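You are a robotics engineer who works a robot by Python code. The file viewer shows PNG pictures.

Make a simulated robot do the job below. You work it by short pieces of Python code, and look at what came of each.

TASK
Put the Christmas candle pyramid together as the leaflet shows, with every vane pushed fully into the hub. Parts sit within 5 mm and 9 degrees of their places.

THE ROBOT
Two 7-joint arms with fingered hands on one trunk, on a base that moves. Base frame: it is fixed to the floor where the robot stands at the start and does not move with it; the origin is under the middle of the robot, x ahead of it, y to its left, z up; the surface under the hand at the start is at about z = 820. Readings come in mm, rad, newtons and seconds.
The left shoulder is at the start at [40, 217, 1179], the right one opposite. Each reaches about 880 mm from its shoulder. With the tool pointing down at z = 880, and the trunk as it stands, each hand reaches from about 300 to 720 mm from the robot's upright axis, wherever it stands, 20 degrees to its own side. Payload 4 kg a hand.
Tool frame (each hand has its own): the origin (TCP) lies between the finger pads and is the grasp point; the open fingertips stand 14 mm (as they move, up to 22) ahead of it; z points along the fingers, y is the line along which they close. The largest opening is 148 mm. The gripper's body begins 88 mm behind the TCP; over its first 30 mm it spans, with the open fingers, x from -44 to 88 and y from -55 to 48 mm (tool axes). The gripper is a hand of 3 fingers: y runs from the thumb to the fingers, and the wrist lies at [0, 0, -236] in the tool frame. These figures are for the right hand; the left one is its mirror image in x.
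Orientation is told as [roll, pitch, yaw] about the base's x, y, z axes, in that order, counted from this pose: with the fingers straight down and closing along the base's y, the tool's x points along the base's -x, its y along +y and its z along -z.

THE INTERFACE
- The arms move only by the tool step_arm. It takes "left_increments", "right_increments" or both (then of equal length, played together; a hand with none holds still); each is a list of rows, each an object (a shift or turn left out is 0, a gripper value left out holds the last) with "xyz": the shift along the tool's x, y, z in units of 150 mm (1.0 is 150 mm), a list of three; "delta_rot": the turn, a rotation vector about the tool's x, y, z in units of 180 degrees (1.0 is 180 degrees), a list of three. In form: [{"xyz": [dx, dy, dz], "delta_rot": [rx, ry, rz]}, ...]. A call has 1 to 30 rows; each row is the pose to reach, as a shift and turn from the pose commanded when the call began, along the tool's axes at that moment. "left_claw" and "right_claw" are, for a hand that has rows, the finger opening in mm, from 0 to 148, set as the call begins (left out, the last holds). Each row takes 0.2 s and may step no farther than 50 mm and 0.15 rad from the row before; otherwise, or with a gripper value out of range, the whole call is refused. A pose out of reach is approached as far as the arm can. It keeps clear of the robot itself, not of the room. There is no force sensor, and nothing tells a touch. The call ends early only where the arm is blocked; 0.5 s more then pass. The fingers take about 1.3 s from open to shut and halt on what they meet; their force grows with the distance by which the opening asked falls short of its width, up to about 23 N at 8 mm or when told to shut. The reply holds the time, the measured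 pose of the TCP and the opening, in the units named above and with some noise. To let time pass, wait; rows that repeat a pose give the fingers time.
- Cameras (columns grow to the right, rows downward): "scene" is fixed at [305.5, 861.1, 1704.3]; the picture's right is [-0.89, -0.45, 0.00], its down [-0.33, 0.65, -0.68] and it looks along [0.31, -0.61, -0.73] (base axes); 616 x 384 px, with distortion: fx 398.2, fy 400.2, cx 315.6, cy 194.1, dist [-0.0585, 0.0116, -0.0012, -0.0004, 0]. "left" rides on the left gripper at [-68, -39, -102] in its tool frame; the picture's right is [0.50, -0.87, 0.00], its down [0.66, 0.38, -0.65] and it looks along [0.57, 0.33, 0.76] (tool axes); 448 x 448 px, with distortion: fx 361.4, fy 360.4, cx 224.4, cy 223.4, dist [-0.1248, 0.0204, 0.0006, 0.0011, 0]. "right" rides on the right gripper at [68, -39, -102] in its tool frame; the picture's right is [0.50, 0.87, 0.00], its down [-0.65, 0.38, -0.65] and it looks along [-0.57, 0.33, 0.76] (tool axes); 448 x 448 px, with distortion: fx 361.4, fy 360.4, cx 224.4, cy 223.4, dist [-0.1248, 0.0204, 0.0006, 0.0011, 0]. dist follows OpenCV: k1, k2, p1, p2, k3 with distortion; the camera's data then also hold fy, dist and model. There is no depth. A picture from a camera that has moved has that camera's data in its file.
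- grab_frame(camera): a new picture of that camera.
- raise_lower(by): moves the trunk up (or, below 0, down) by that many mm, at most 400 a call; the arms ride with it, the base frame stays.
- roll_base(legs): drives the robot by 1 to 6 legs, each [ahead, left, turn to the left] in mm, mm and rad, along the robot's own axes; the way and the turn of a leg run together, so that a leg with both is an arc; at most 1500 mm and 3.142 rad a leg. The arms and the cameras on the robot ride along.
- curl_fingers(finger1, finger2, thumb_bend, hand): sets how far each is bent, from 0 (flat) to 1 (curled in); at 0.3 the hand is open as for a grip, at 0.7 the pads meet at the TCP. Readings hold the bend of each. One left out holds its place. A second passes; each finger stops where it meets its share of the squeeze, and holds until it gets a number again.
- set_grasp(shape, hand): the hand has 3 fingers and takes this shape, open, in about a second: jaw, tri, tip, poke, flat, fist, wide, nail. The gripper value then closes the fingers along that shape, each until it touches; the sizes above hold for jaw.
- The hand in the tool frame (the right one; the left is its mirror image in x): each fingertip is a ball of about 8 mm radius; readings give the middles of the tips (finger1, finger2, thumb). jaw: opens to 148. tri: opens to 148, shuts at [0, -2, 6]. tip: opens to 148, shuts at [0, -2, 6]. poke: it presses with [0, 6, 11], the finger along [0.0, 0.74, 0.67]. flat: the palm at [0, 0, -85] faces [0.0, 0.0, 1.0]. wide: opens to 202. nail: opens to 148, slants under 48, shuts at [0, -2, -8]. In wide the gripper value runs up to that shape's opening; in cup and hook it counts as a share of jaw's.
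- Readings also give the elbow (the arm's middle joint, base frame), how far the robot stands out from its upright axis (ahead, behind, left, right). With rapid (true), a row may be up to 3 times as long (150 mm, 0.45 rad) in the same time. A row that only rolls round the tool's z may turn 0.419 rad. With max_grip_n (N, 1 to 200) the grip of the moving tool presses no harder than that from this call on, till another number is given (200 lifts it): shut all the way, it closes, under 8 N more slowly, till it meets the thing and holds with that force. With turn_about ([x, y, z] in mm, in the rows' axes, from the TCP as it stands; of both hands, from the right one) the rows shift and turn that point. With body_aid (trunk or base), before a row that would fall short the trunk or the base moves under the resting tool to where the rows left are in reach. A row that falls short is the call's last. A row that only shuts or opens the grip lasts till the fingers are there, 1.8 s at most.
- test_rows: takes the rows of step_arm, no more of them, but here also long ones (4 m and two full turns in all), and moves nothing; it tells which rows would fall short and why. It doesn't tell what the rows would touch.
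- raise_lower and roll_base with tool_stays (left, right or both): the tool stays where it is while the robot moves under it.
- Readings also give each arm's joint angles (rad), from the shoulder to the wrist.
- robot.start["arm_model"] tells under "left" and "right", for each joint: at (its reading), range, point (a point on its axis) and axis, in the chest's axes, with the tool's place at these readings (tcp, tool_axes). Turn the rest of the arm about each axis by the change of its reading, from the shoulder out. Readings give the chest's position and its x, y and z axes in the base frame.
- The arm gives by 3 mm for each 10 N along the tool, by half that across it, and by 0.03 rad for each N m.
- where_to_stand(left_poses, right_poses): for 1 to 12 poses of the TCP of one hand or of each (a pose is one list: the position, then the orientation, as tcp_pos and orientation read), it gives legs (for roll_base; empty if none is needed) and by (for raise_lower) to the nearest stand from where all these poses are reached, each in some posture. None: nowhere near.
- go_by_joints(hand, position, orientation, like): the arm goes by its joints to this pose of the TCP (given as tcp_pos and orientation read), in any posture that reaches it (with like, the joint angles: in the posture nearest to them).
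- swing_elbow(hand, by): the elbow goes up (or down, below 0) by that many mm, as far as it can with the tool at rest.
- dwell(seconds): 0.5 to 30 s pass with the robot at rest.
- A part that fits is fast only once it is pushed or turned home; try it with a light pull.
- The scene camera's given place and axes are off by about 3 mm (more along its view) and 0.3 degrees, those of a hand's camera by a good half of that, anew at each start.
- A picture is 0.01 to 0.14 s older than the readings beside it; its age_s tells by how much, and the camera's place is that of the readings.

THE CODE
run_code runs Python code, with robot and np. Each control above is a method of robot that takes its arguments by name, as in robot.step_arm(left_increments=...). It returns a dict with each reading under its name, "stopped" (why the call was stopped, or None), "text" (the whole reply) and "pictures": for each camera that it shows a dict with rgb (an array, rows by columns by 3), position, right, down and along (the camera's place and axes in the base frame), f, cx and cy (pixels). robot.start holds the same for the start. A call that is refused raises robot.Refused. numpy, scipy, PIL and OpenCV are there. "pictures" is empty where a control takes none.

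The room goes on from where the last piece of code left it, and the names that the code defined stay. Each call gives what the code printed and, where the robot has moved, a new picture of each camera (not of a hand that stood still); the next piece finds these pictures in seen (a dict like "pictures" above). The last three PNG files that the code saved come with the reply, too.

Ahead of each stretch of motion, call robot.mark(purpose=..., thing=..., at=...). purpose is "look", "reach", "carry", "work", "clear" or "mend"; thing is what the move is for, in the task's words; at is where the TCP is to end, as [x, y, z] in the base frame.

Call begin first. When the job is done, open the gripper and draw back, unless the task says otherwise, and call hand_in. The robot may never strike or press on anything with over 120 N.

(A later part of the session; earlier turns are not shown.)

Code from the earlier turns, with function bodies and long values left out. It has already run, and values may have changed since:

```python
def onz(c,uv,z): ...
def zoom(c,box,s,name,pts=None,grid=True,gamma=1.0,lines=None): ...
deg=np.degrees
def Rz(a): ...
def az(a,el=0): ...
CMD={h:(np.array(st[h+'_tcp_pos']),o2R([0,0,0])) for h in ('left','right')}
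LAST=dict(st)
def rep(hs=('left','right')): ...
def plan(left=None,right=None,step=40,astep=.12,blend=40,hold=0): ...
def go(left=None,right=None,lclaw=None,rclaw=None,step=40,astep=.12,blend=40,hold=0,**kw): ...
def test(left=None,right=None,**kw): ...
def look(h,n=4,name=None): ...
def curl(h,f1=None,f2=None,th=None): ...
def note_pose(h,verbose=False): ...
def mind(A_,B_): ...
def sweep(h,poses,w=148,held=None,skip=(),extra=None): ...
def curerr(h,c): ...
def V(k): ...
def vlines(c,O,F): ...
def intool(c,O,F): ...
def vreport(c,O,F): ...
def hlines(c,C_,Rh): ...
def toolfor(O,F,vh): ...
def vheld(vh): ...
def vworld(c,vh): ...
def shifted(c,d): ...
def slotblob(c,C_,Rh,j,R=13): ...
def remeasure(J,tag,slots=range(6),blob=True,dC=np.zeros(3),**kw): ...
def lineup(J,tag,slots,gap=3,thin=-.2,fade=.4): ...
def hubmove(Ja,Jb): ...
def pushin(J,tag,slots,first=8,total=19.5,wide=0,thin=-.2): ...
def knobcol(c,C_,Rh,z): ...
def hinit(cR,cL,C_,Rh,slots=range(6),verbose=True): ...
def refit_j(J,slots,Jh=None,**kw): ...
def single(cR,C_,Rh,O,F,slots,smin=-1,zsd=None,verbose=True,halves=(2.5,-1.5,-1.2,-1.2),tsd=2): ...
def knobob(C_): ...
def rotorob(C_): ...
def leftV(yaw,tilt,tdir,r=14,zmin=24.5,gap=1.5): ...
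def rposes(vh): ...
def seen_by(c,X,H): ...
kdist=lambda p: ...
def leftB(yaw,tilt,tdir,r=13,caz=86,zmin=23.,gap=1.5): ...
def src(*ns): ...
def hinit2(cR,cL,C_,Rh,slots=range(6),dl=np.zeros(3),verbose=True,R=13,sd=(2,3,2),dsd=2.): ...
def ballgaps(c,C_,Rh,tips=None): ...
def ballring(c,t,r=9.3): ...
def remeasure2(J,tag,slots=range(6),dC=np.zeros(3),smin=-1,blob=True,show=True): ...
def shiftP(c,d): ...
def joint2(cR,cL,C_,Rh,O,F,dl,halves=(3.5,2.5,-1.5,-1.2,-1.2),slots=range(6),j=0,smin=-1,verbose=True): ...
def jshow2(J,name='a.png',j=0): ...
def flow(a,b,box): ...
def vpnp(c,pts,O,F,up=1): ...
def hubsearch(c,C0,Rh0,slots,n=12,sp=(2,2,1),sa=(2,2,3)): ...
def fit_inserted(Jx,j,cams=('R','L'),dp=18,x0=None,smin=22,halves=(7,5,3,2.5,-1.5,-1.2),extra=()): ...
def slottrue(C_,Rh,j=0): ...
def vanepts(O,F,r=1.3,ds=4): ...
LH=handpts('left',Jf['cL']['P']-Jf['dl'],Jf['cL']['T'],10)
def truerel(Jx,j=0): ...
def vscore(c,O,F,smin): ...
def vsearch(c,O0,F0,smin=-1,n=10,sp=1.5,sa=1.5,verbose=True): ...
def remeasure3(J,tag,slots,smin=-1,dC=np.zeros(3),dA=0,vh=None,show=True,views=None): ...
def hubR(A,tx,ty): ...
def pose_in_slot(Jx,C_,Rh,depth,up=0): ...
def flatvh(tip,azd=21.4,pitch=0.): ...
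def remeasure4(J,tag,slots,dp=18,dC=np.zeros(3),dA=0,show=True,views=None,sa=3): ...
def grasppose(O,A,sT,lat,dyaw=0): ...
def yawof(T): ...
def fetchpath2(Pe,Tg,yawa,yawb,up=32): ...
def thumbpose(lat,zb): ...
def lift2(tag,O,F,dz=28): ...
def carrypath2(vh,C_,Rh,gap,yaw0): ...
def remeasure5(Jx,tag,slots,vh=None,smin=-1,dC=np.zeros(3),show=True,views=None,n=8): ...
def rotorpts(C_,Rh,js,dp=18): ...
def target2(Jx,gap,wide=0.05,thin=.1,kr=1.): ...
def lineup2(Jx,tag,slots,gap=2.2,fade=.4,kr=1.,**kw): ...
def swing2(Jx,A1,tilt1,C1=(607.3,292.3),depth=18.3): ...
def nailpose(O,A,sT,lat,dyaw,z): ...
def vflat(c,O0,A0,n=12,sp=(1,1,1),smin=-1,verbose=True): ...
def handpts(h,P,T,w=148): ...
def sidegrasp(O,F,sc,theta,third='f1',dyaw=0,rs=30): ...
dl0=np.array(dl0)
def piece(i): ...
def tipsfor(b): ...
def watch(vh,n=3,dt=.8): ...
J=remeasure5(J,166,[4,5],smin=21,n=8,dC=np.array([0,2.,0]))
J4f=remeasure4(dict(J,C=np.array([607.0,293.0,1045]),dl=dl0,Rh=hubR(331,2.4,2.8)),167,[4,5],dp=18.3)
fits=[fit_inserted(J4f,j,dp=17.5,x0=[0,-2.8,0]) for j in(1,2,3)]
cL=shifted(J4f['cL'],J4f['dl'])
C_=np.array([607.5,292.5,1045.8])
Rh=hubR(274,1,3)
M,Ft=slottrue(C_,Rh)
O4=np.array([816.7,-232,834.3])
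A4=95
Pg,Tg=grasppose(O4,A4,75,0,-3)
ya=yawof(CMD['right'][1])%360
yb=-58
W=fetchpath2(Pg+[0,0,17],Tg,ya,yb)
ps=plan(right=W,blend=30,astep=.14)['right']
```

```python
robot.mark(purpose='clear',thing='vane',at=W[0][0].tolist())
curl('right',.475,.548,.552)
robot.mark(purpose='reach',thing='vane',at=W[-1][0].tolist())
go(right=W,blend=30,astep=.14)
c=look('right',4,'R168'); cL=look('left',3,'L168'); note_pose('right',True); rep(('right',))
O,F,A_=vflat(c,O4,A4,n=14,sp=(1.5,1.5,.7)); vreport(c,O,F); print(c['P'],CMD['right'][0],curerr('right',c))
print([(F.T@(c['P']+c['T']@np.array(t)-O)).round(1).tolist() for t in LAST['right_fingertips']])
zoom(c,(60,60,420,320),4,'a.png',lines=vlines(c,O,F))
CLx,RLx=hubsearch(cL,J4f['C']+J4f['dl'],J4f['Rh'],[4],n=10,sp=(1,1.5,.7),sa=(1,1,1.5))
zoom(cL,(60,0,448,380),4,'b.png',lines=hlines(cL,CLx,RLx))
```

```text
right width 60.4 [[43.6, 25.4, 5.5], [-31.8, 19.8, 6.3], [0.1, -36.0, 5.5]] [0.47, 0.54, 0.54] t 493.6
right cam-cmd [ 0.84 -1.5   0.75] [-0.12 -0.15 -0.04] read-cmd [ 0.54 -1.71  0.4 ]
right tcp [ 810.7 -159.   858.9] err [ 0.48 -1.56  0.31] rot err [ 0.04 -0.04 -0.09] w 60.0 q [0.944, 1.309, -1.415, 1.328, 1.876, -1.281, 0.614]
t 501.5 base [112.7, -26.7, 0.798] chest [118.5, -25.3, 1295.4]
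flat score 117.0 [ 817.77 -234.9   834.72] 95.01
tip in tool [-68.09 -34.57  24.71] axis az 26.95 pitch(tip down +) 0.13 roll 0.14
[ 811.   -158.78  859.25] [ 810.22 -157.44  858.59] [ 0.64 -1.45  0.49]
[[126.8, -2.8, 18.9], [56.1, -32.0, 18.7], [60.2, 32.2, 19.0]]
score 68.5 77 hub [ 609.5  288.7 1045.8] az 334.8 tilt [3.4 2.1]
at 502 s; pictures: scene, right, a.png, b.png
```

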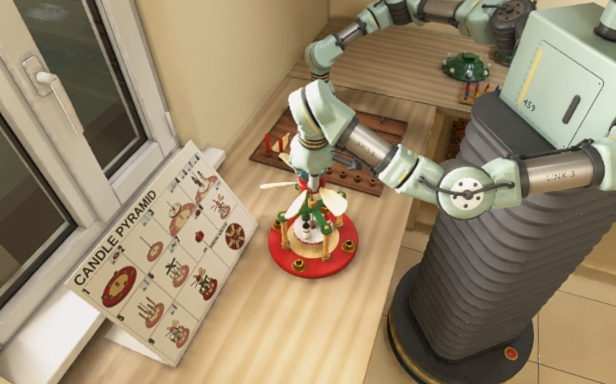

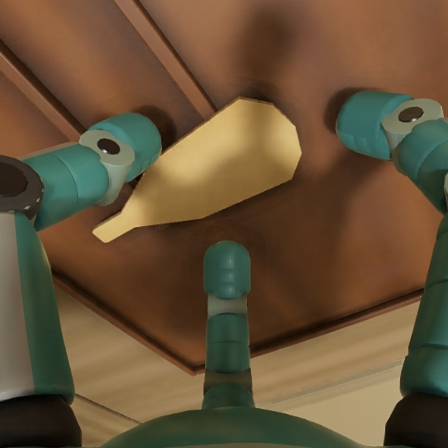

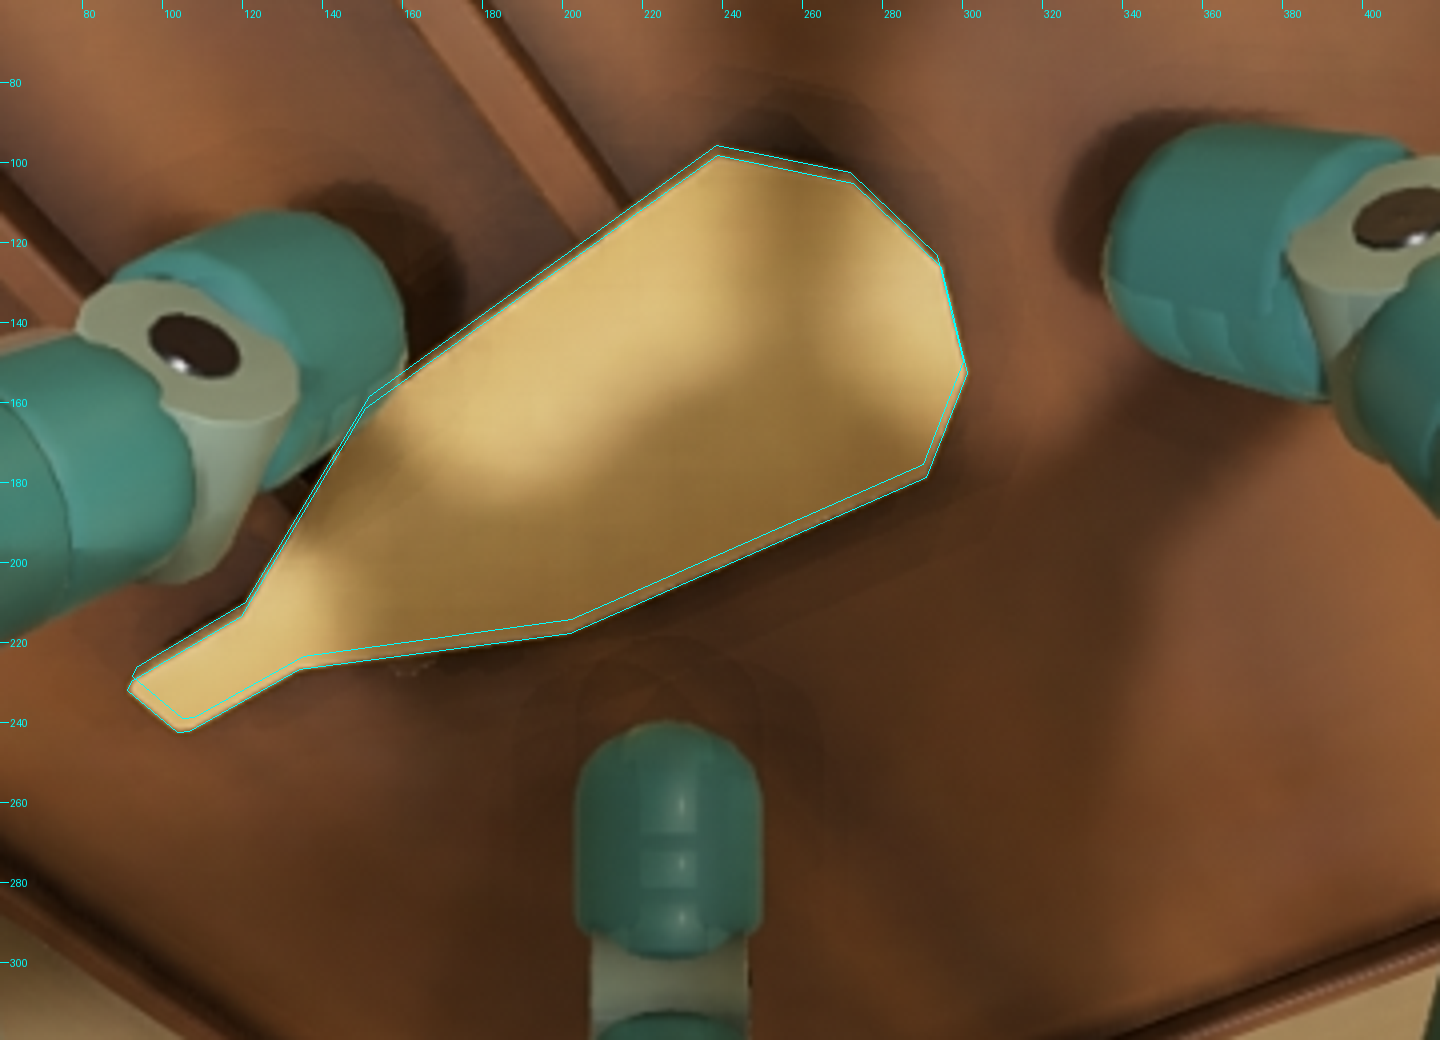

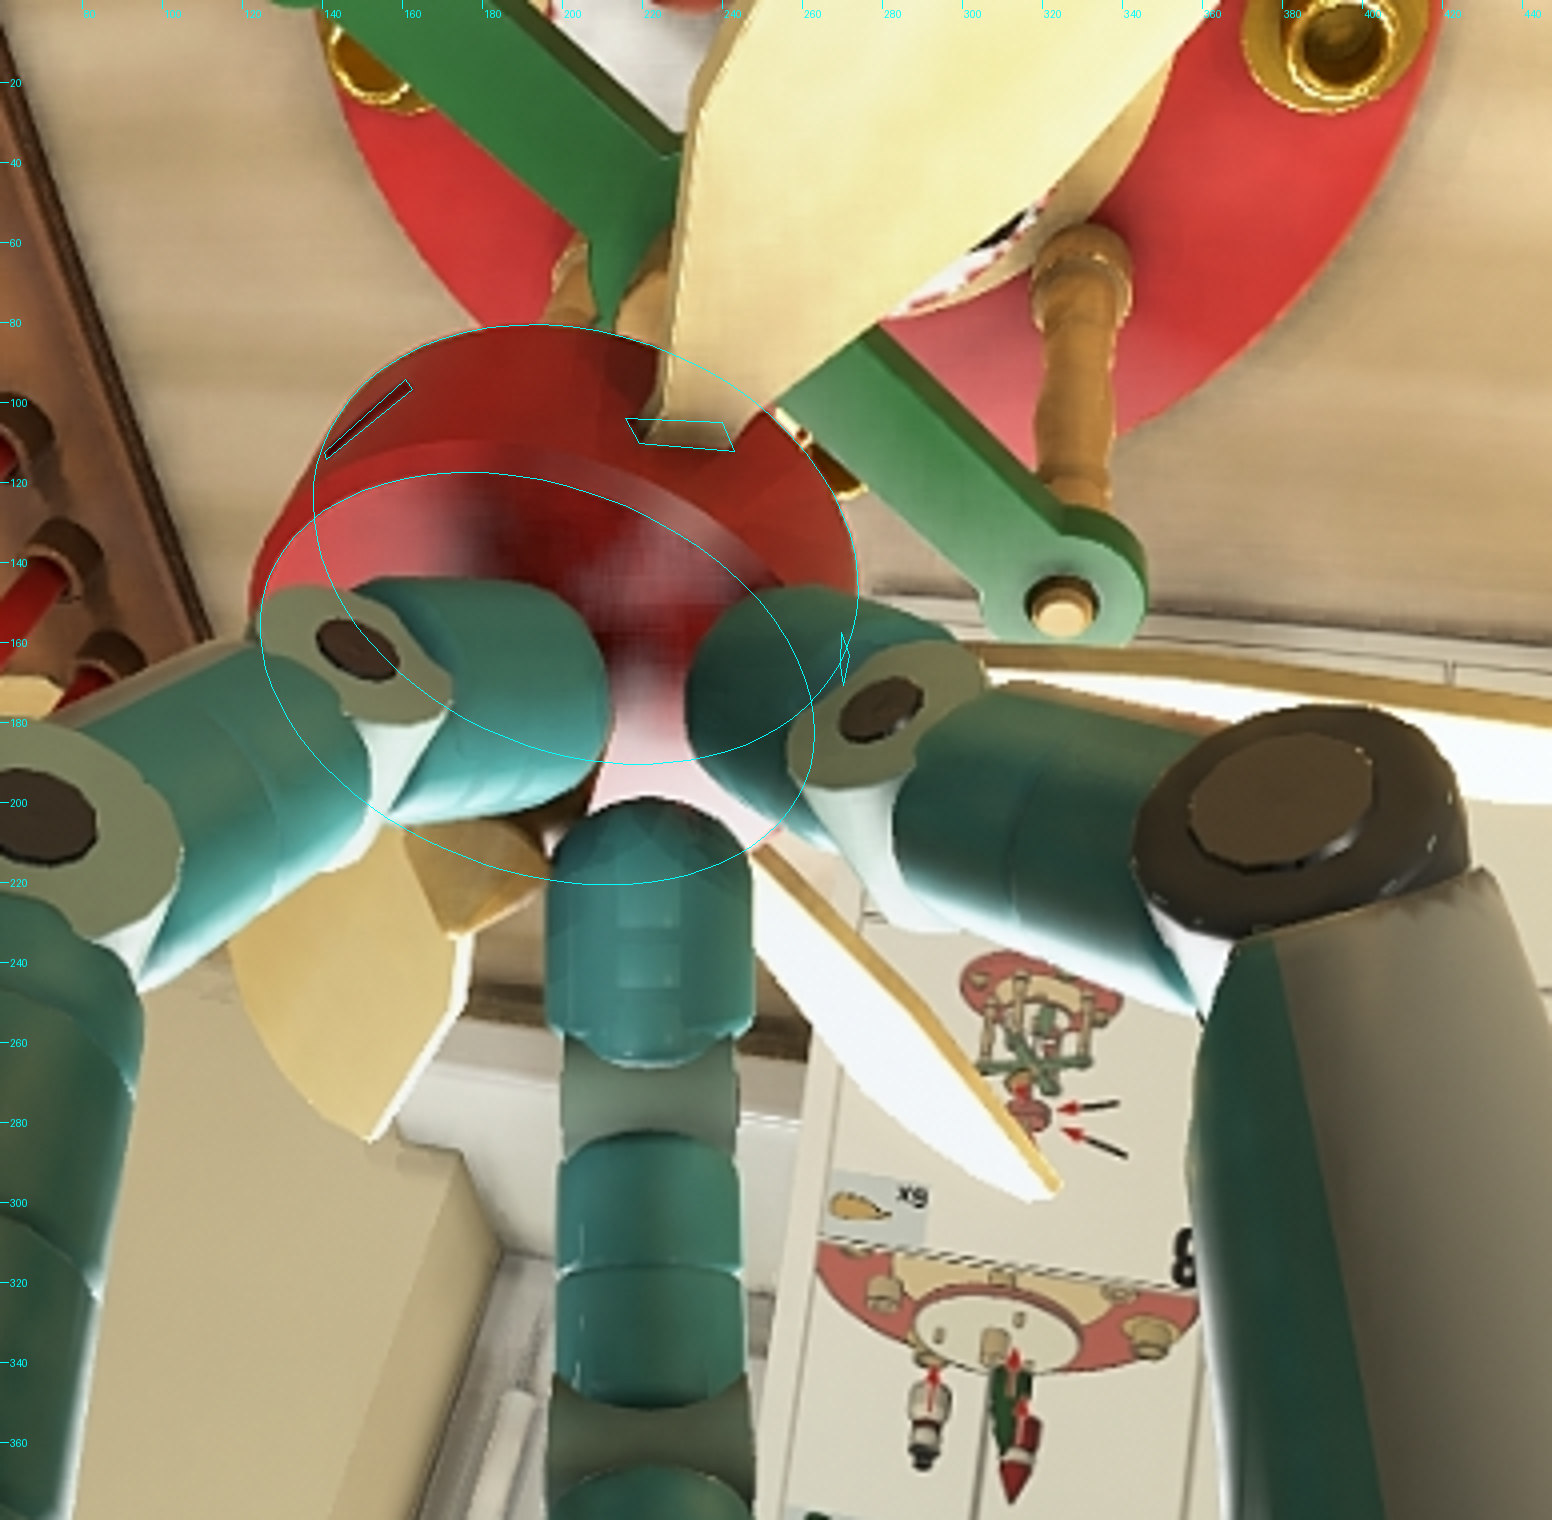

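```python
Jx=dict(C=CLx-dl0,Rh=RLx@Rz(-60),dl=dl0); rot_=rotorpts(Jx['C'],Jx['Rh'],[1,2,3,4])
Pg,Tg=grasppose(O,A_,75,0,-3); Pg[2]=O[2]+7.3
d=(CMD['right'][0]-c['P'])+.6*curerr('right',c); print(d,Pg)
robot.mark(purpose='reach',thing='vane',at=(Pg+d).tolist())
go(right=[(Pg+d,Tg,5)],astep=.08)
c=look('right',3,'R169'); O,F,A_=vflat(c,O,A_,n=6,sp=(.7,.7,.4)); vreport(c,O,F); print(c['P'])
print([(F.T@(c['P']+c['T']@np.array(t)-O)).round(1).tolist() for t in LAST['right_fingertips']])
```

```text
[-0.41  0.47 -0.37] [ 811.23 -160.19  842.02]
flat score 122.2 [ 817.34 -233.37  834.1 ] 94.99
tip in tool [-65.37 -34.28   8.22] axis az 27.09 pitch(tip down +) 0.03 roll 0.13
[ 811.65 -159.76  842.27]
[[124.2, -3.5, 2.7], [53.6, -32.9, 2.3], [57.5, 31.3, 2.6]]
at 503 s; pictures: scene, right
```

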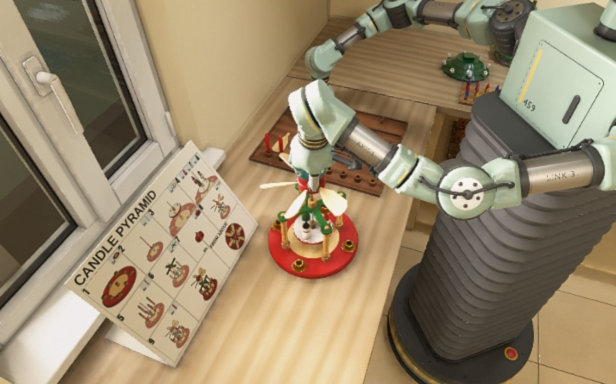

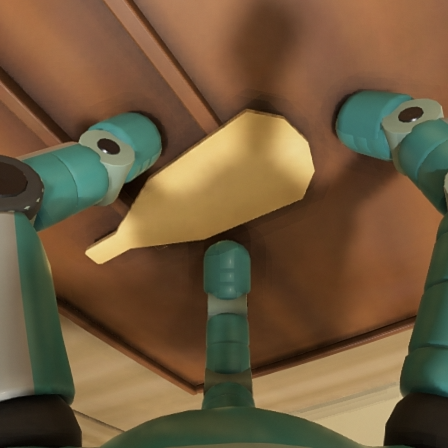

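```python
P,T=CMD['right']; P1=P+F@[1.3,.7,-1.0]
robot.mark(purpose='reach',thing='vane',at=P1.tolist())
go(right=[(P1,T,3)])
curl('right',.533,.602,.607)
c=look('right',3,'R170'); O,F=vsearch(c,*vworld(c,flatvh((-66,-32,7.5),26)),n=12,sp=1,sa=1.5); vreport(c,O,F); print(c['P'])
print([(F.T@(c['P']+c['T']@np.array(t)-O)).round(1).tolist() for t in LAST['right_fingertips']])
if min(LAST['right_bend'][1:])>=.575: vh=lift2(171,O,F)
```

```text
right width 42.1 [[33.1, 19.4, 5.9], [-28.3, 16.8, 6.8], [-0.4, -25.7, 6.6]] [0.53, 0.56, 0.6] t 504.6
vane score 101.0
tip in tool [-67.98 -35.32   7.38] axis az 29.89 pitch(tip down +) -0.5 roll 0.94
[ 811.04 -160.1   843.12]
[[114.9, 3.0, 2.4], [60.4, -25.4, 1.5], [63.4, 25.4, 0.9]]
at 505 s; pictures: scene, right
```

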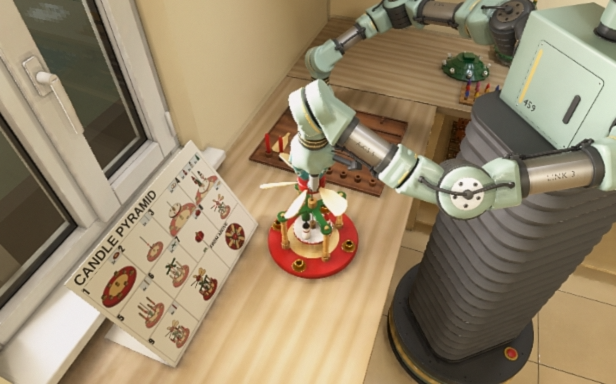

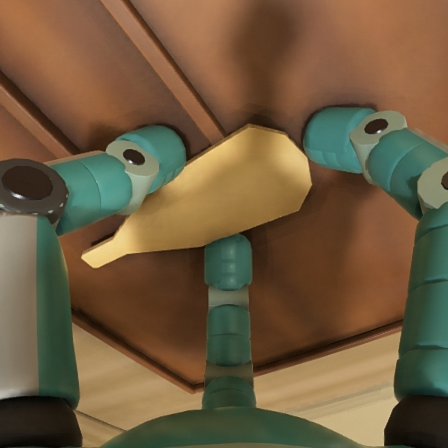

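```python
curl('right',f2=.602)
c=look('right',3,'R171a'); O,F=vsearch(c,O,F,n=12,sp=1,sa=1.5); vreport(c,O,F); print(c['P'])
print([(F.T@(c['P']+c['T']@np.array(t)-O)).round(1).tolist() for t in LAST['right_fingertips']])
```

```text
right width 44.4 [[33.1, 19.4, 5.9], [-22.7, 12.1, 6.4], [0.1, -28.5, 5.3]] [0.53, 0.6, 0.58] t 505.7
vane score 78.8
tip in tool [-67.72 -33.51   7.46] axis az 25.11 pitch(tip down +) -0.37 roll -0.97
[ 811.15 -158.84  841.73]
[[113.7, -5.2, 2.2], [60.1, -22.2, 1.1], [63.5, 24.2, 3.0]]
at 506 s; pictures: scene
```

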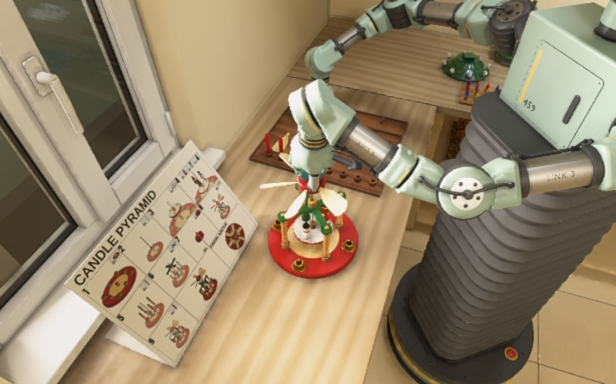

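```python
vh=lift2(171,O,F); vh=watch(vh,2)
```

```text
vane score 84.5
tip in tool [-67.72 -33.43   7.53] axis az 24.87 pitch(tip down +) -0.15 roll -1.28
vane score 79.2
tip in tool [-65.11 -37.52   8.03] axis az 31.91 pitch(tip down +) 1.92 roll 3.28
[[33.1, 19.4, 5.9], [-28.4, 15.9, 7.9], [0.2, -23.1, 6.5]] [[113.5, 3.5, -1.9], [59.4, -26.0, -0.4], [63.1, 22.2, -1.9]]
None tip in tool [-65.26 -37.66   8.11] axis az 33.52 pitch(tip down +) 0.27 roll 3.81
None tip in tool [-65.27 -37.66   8.12] axis az 33.53 pitch(tip down +) 0.26 roll 3.79
at 507 s; pictures: scene, right, a.png
```

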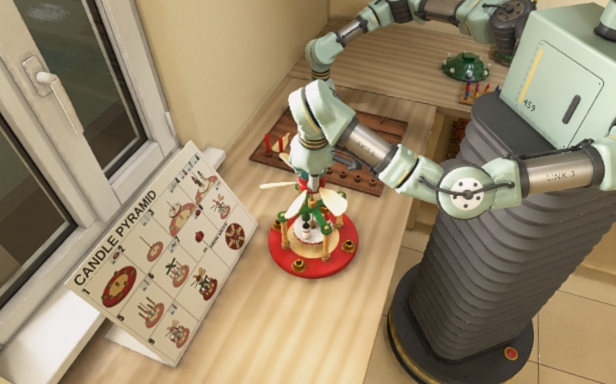

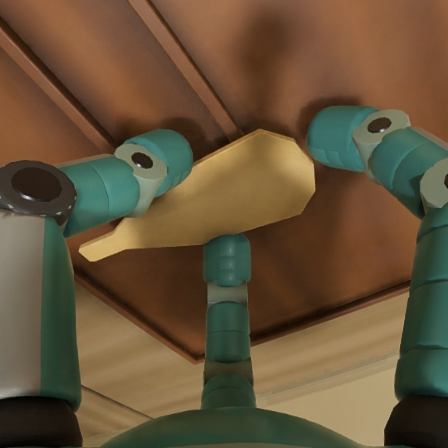

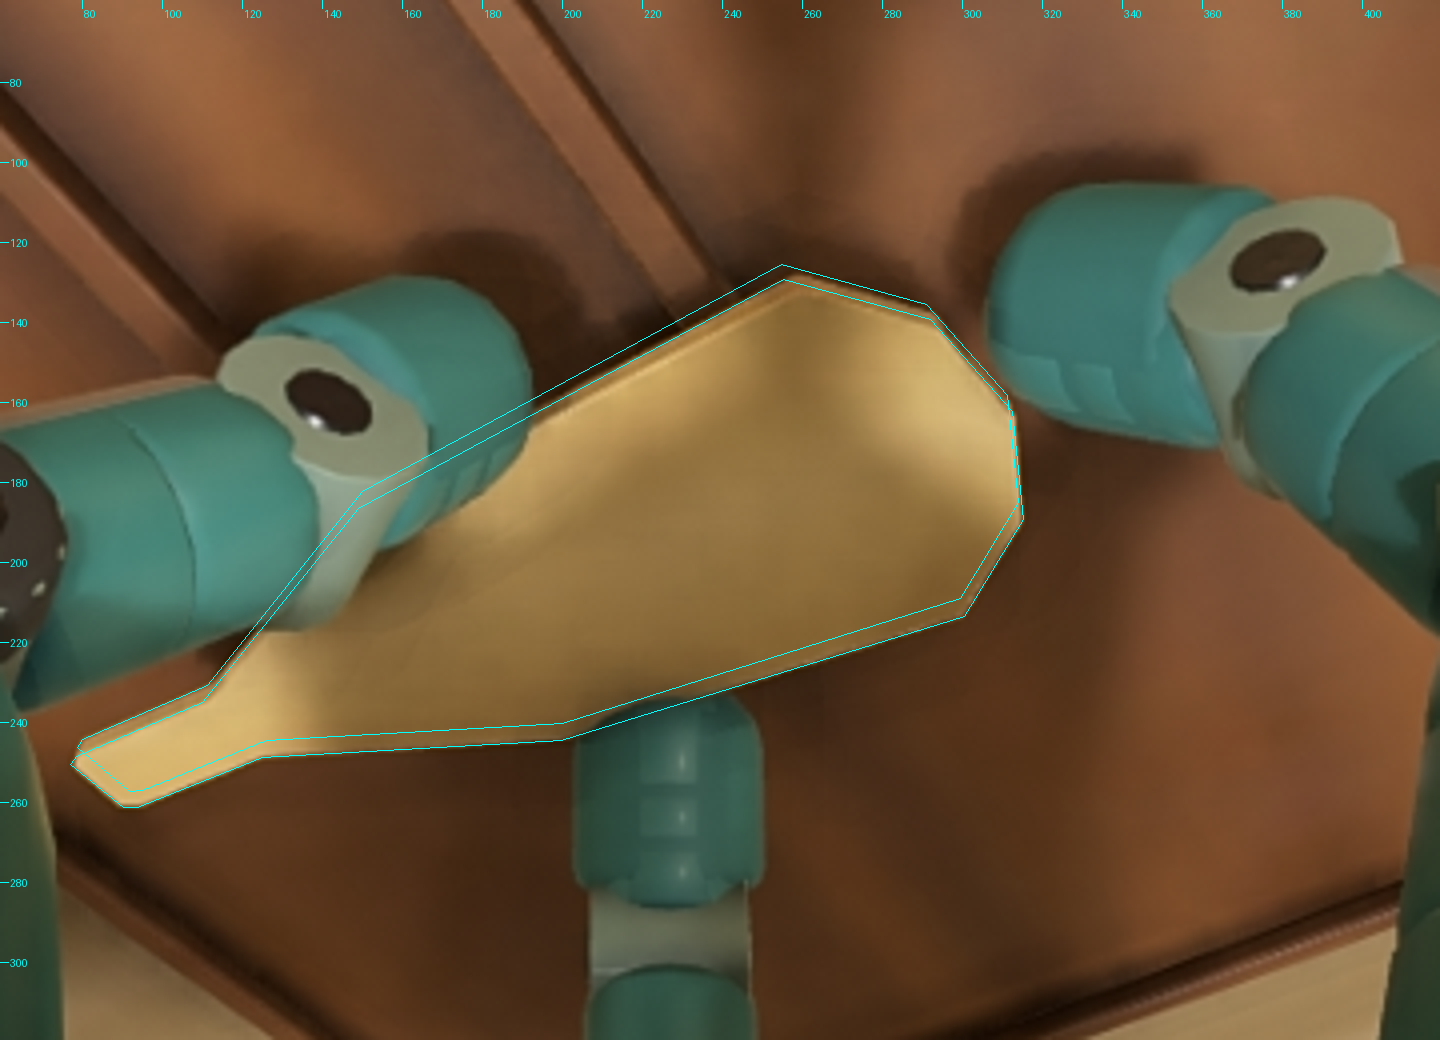

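```python
c=look('right',5,'R172')
res=[]
for az0 in(31,33,35):
  for z0 in(6,8):
    O,F=vsearch(c,*vworld(c,flatvh((-65,-38,z0),az0)),n=8,sp=1,sa=1.5); res.append((vscore(c,O,F,-1),O,F))
res.sort(key=lambda x:-x[0]); _,O,F=res[0]; vreport(c,O,F); vh=intool(c,O,F)
print([(F.T@(c['P']+c['T']@np.array(t)-O)).round(1).tolist() for t in LAST['right_fingertips']],LAST['right_bend'])
zoom(c,(60,100,360,290),5,'a.png',lines=vlines(c,O,F)); zoom(c,(60,100,360,290),5,'b.png')
```

```text
vane score 97.6
vane score 97.3
vane score 97.9
vane score 97.9
vane score 98.1
vane score 98.0
tip in tool [-65.25 -37.66   8.1 ] axis az 33.52 pitch(tip down +) 0.27 roll 3.82
[[113.5, 6.8, 1.2], [60.3, -24.3, 1.5], [62.6, 24.0, -0.3]] [0.53, 0.56, 0.61]
at 507 s; pictures: a.png, b.png
```

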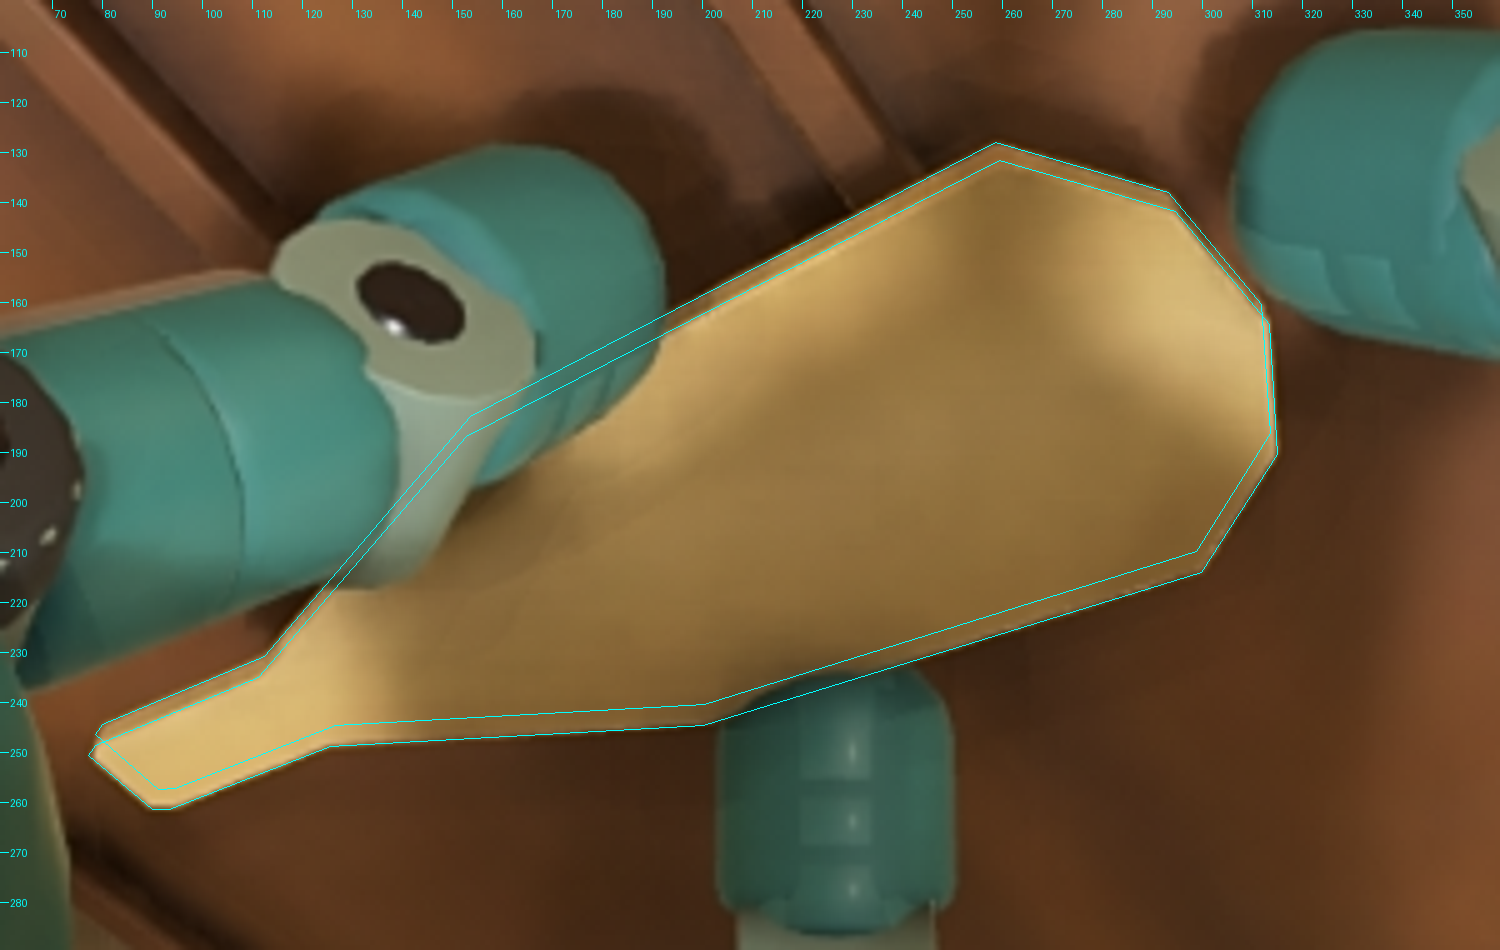

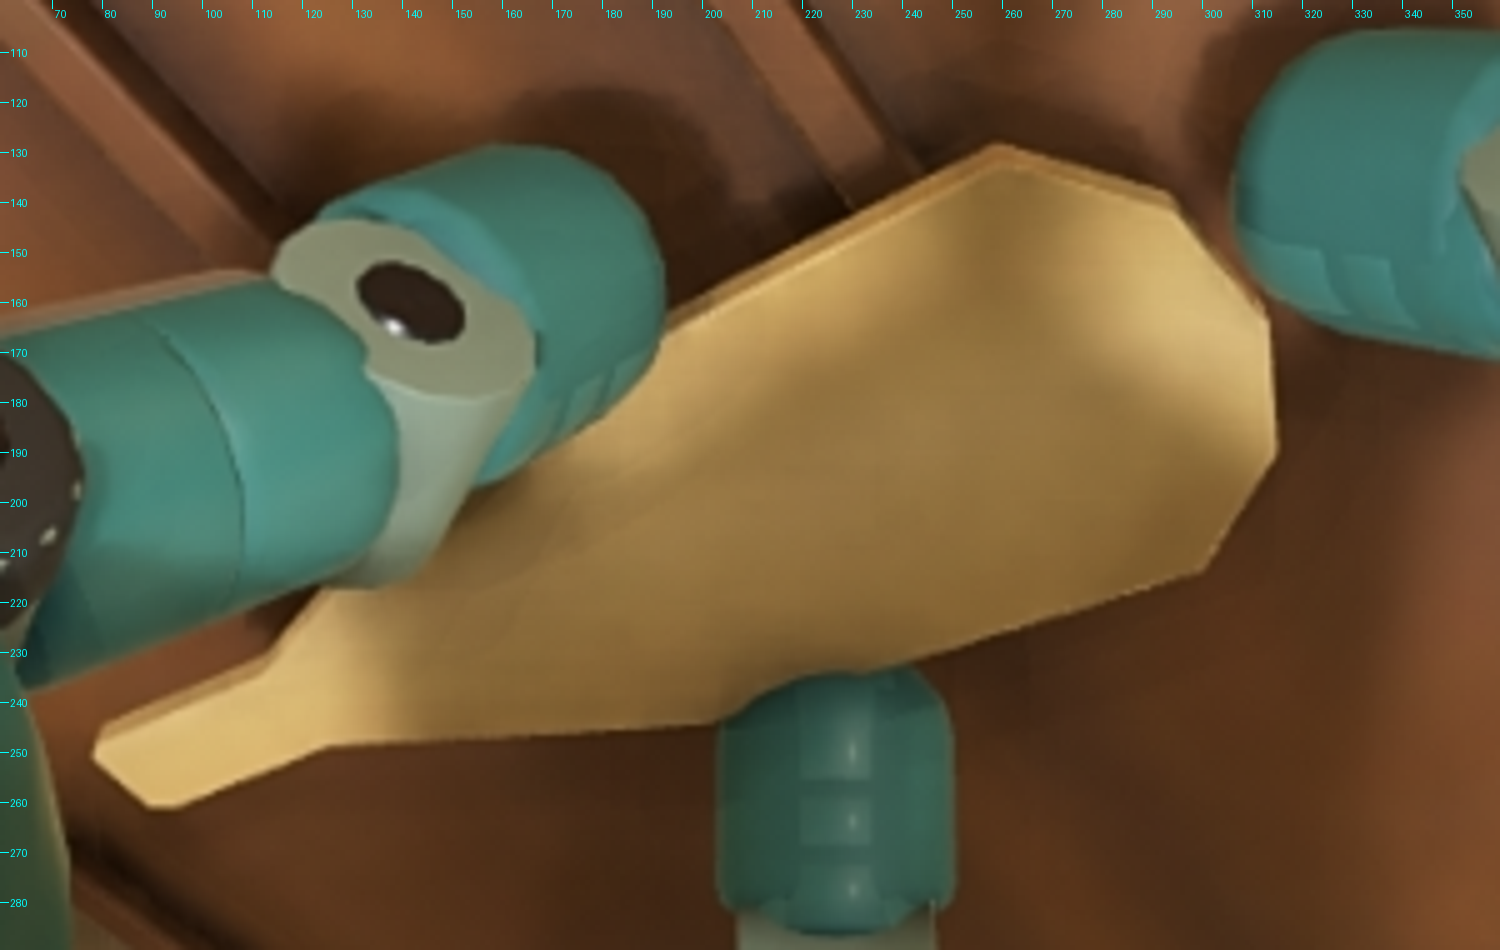

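```python
robot.mark(purpose='reach',thing='vane',at=CMD['right'][0].tolist())
curl('right',f1=.542)
c=look('right',4,'R173'); O,F=vsearch(c,*vworld(c,vh),n=10,sp=1,sa=1.5); vreport(c,O,F); vh=intool(c,O,F)
print([(F.T@(c['P']+c['T']@np.array(t)-O)).round(1).tolist() for t in LAST['right_fingertips']],LAST['right_bend'])
vh=watch(vh,2)
zoom(c,(60,100,360,290),5,'a.png',lines=vlines(c,O,F))
yaw0=-58
W=carrypath2(vh,Jx['C'],Jx['Rh'],7.5,yaw0); ps=plan(right=W,blend=50,astep=.13)['right']
sweep('right',ps,w=[62,48,32],skip=('santa','tree','snow','disc','shaft'),extra={'rotor':rot_,'LH':LH})
sweep('right',ps[:-2],w=[62,48,32],held=vheld(vh),skip=('santa','tree','snow','disc','shaft'),extra={'rotor':rot_,'LH':LH})
r=test(right=W,blend=50,astep=.13); print([w[0] for w in W])
```

```text
right width 41.9 [[33.0, 18.7, 5.8], [-25.3, 13.0, 6.9], [-0.1, -27.9, 6.0]] [0.54, 0.58, 0.59] t 508.2
vane score 10.3
tip in tool [ -4.42 -51.34 -66.95] axis az 74.1 pitch(tip down +) -48.55 roll 0.52
[[105.9, 16.9, 9.8], [92.5, -37.8, -6.3], [70.4, -2.7, -30.5]] [0.54, 0.58, 0.59]
None tip in tool [ -1.74 -50.79 -67.42] axis az 77.14 pitch(tip down +) -49.36 roll -0.63
None tip in tool [ -2.33 -51.64 -69.19] axis az 76.07 pitch(tip down +) -48.99 roll -0.32
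closest [('LH', (np.float64(-46.9), 29)), ('hub', (np.float64(-2.5), 35)), ('rotor', (np.float64(15.8), 35)), ('cand1', (np.float64(61.8), 13)), ('cross', (np.float64(61.8), 35))] of 36
closest [('LH', (np.float64(-46.9), 29)), ('hub', (np.float64(12.1), 33)), ('rotor', (np.float64(27.2), 33)), ('cand1', (np.float64(61.8), 13)), ('cross', (np.float64(69.7), 33))] of 34
36 rows: right hand would fall short: row 16, 17, 18, 19, 20, 21, 22, 23, 24, 25, 26, 27, 28, 29, 30 (row 16: joint 5 at its end (1 is at the shoulder); short by 10.0 mm and 0.105 rad; the last pose is in reach with the trunk moved by -250.0 mm; with body_aid the robot looks for a place from which the rows are in reach)
right fingertips at the last pose, as now bent (base frame): [[631.0, 150.0, 1079.0], [593.0, 153.0, 1035.0], [633.0, 179.0, 1029.0]]
[array([747.42, -69.01, 963.26]), array([ 684.82,   20.46, 1035.15]), array([ 620.33,  112.64, 1057.86]), array([ 615.34,  166.9 , 1048.42])]
at 508 s; pictures: scene, a.png
```

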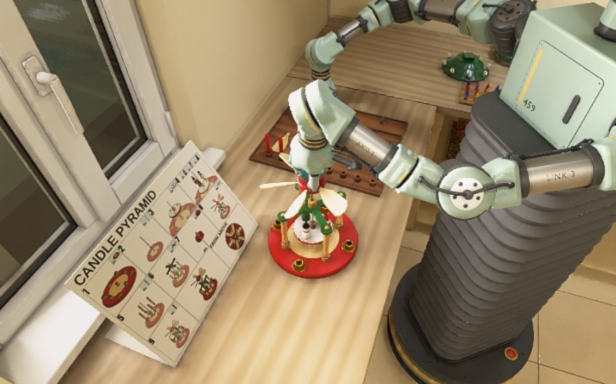

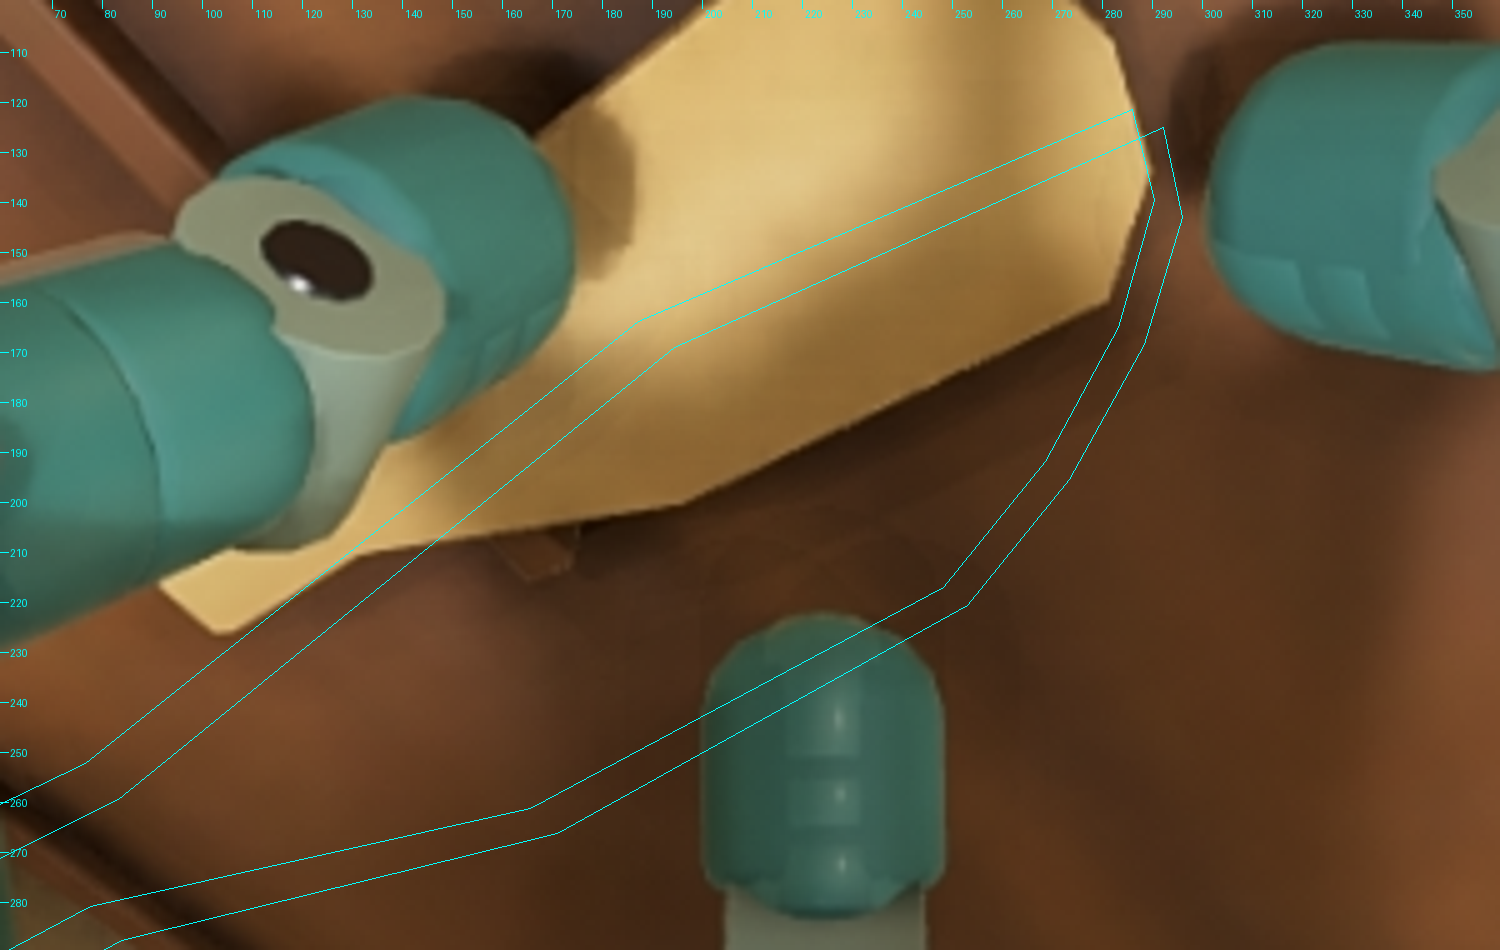

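```python
c=look('right',4,'R174')
tip=onz(c,(97,221),835.5); end=onz(c,(284,115),835.5); A0=deg(np.arctan2(*(end-tip)[1::-1])); print(tip,end,A0,np.linalg.norm(end-tip))
O,F,A_=vflat(c,tip-[0,0,1.3],A0,n=14,sp=(1.5,2,.7)); vreport(c,O,F)
O2,F2=vsearch(c,O,F,n=6); print(O2,deg(F2[2,:2]))
zoom(c,(60,40,360,290),4,'a.png',lines=vlines(c,O,F))
for px in ((157,207),(165,216),(175,213),(176,204)): print((F.T@(onz(c,px,832.6)-O)).round(1))
```

```text
[ 814.36 -237.44  835.5 ] [ 806.52 -131.61  835.5 ] 94.2368613265895 106.11401623274604
flat score 88.8 [ 814.16 -237.32  834.89] 96.0
tip in tool [-68.05 -37.86  34.85] axis az 26.0 pitch(tip down +) 0.02 roll 0.09
vane score 90.5
[ 814.2  -237.3   834.83] [0.18 0.05]
[ 29.7 -12.4  -2.3]
[ 29.2 -19.2  -2.3]
[ 34.7 -20.6  -2.3]
[ 38.8 -16.3  -2.3]
at 508 s; pictures: a.png
```

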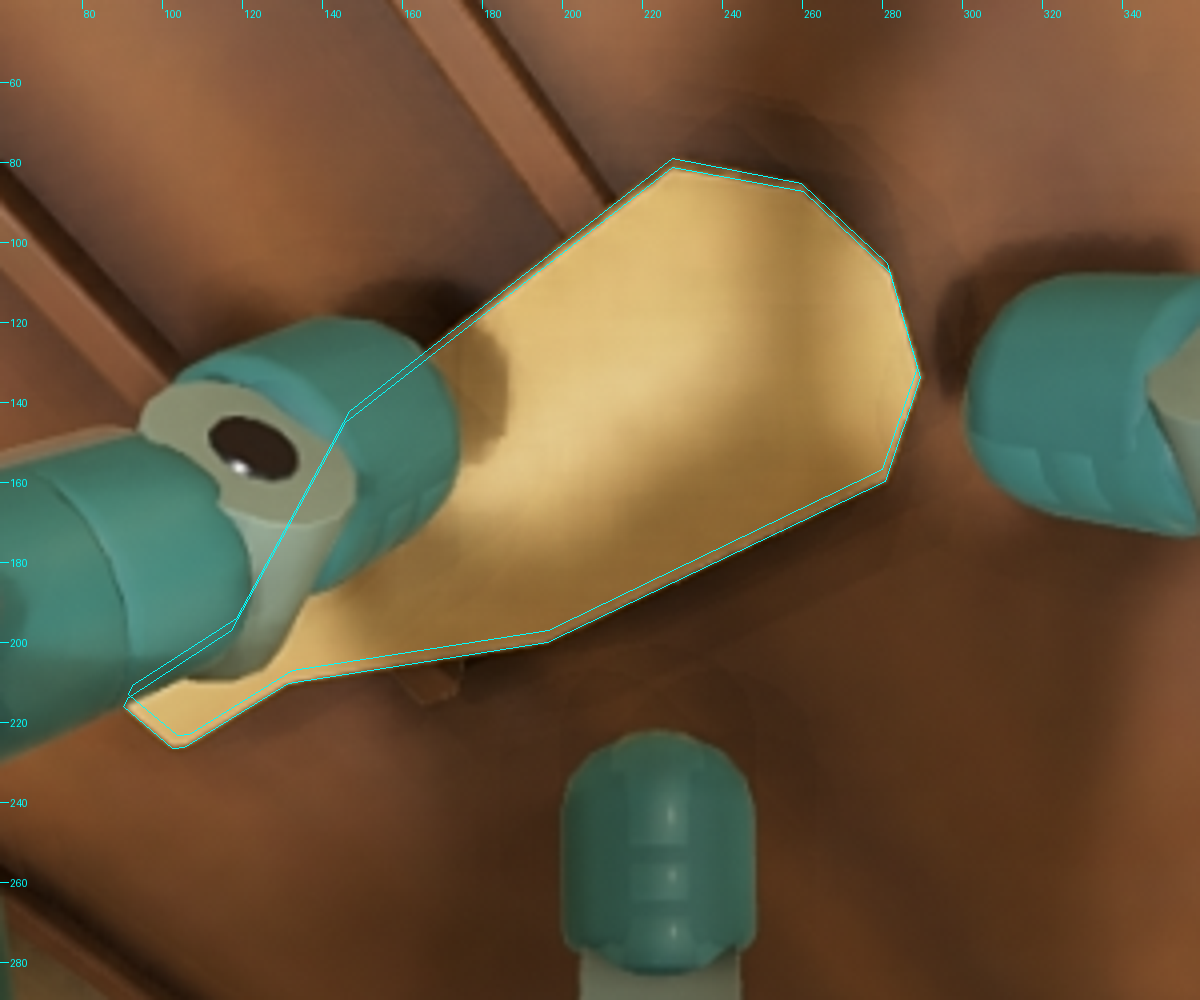

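```python
Pg,Tg=grasppose(O,A_,75,0,-3); Pg[2]=O[2]+7.8
d=(CMD['right'][0]-c['P'])+.6*curerr('right',c); print(d,Pg,CMD['right'][0])
robot.mark(purpose='mend',thing='vane',at=(Pg+d).tolist())
curl('right',.475,.545,.552)
go(right=[(Pg+d+[0,0,12],Tg,10),(Pg+d,Tg,5)],astep=.08,blend=3)
c=look('right',3,'R175'); O,F,A_=vflat(c,O,A_,n=8,sp=(.7,.7,.4)); vreport(c,O,F); print(c['P'])
print([(F.T@(c['P']+c['T']@np.array(t)-O)).round(1).tolist() for t in LAST['right_fingertips']])
```

```text
[-0.34  0.46 -1.06] [ 806.32 -162.73  842.69] [ 810.01 -158.48  868.65]
right width 60.1 [[43.2, 25.2, 5.4], [-31.9, 18.9, 6.2], [0.6, -36.4, 6.8]] [0.47, 0.54, 0.55] t 509.1
flat score 121.6 [ 813.68 -238.72  833.66] 96.1
tip in tool [-67.26 -33.72   8.75] axis az 26.87 pitch(tip down +) 0.04 roll -0.06
[ 805.38 -163.93  842.36]
[[125.7, -2.2, 2.9], [54.1, -31.4, 2.5], [59.3, 33.1, 1.9]]
at 511 s; pictures: scene, right
```

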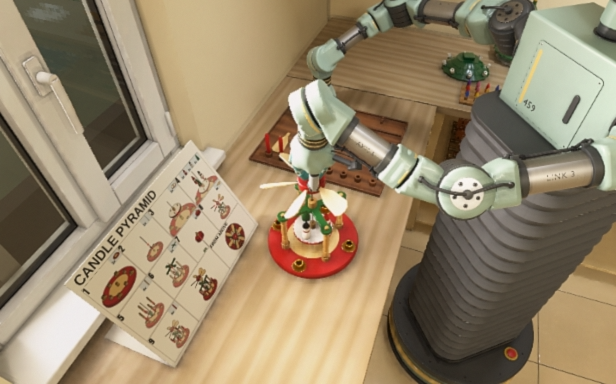

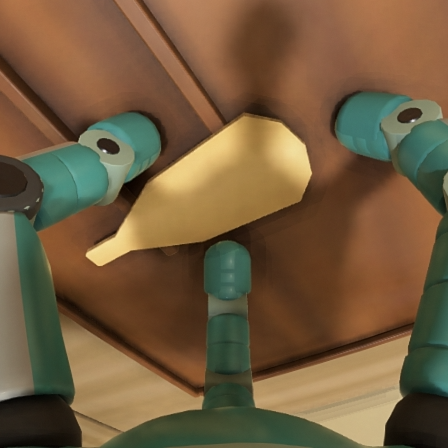

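```python
P,T=CMD['right']; P1=P+F@[0,-.7,-.9]
robot.mark(purpose='mend',thing='vane',at=P1.tolist())
go(right=[(P1,T,3)])
curl('right',.535,.602,.605)
c=look('right',3,'R176'); O,F=vsearch(c,*vworld(c,flatvh((-66,-32,7.5),26)),n=12,sp=1,sa=1.5); vreport(c,O,F); print(c['P'])
print([(F.T@(c['P']+c['T']@np.array(t)-O)).round(1).tolist() for t in LAST['right_fingertips']])
```

```text
right width 43.9 [[35.0, 19.7, 5.4], [-29.0, 16.8, 8.5], [-0.5, -27.2, 5.8]] [0.52, 0.56, 0.6] t 512.0
vane score 104.5
tip in tool [-67.41 -31.22   9.41] axis az 26.59 pitch(tip down +) 0.58 roll 1.05
[ 808.12 -163.55  843.86]
[[114.4, 0.4, 2.9], [55.9, -25.7, 0.8], [61.7, 26.4, 2.5]]
at 512 s; pictures: scene, right
```

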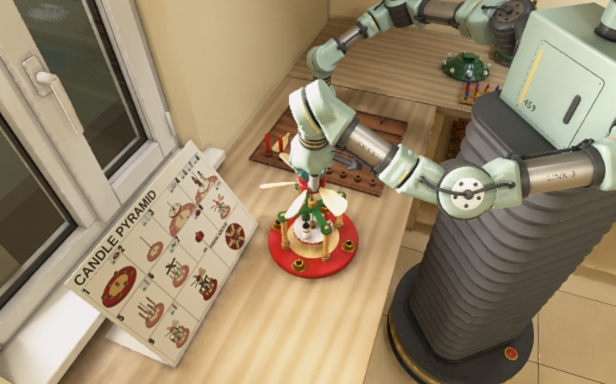

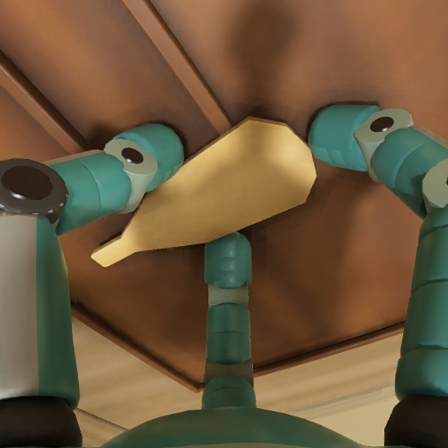

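```python
curl('right',.535,.602,.605)
c=look('right',3,'R177'); O,F=vsearch(c,O,F,n=12,sp=1,sa=1.5); vreport(c,O,F); print(c['P'])
print([(F.T@(c['P']+c['T']@np.array(t)-O)).round(1).tolist() for t in LAST['right_fingertips']])
```

```text
right width 43.2 [[33.8, 20.7, 5.6], [-25.2, 15.5, 6.7], [0.0, -25.4, 6.1]] [0.53, 0.58, 0.6] t 513.1
vane score 69.8
tip in tool [-66.66 -32.17   8.36] axis az 26.8 pitch(tip down +) 0.87 roll 2.99
[ 807.75 -163.25  843.23]
[[113.5, -1.8, 1.1], [58.5, -23.8, 2.0], [62.6, 24.1, 0.1]]
at 513 s; pictures: scene
```

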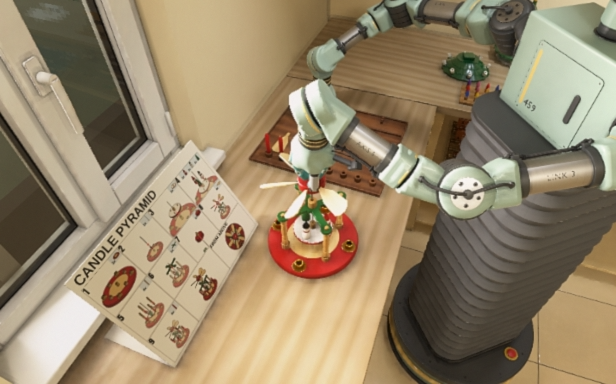

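```python
vh=lift2(178,O,F)
c=look('right',4,'R178'); O,F=vsearch(c,*vworld(c,vh),n=14,sp=1,sa=1.5); vreport(c,O,F); vh=intool(c,O,F)
print([(F.T@(c['P']+c['T']@np.array(t)-O)).round(1).tolist() for t in LAST['right_fingertips']],LAST['right_bend'])
vh=watch(vh,2); zoom(c,(60,90,360,290),5,'a.png',lines=vlines(c,O,F))
```

```text
vane score 69.6
tip in tool [-66.66 -32.17   8.37] axis az 26.84 pitch(tip down +) 0.8 roll 2.91
vane score 96.1
tip in tool [-67.12 -27.98   9.33] axis az 22.24 pitch(tip down +) 0.84 roll -1.14
[[34.7, 19.4, 6.4], [-22.9, 15.7, 7.5], [-0.6, -27.6, 5.9]] [[112.2, -5.3, 1.2], [57.5, -23.7, 0.5], [61.8, 24.8, 3.0]]
vane score 96.4
tip in tool [-67.12 -27.98   9.33] axis az 22.25 pitch(tip down +) 0.83 roll -1.16
[[112.2, -5.3, 1.2], [57.5, -23.7, 0.5], [61.8, 24.8, 3.0]] [0.53, 0.59, 0.6]
None tip in tool [-67.12 -27.98   9.32] axis az 22.25 pitch(tip down +) 0.83 roll -1.16
None tip in tool [-67.12 -27.98   9.33] axis az 22.25 pitch(tip down +) 0.83 roll -1.16
at 515 s; pictures: scene, right, a.png
```

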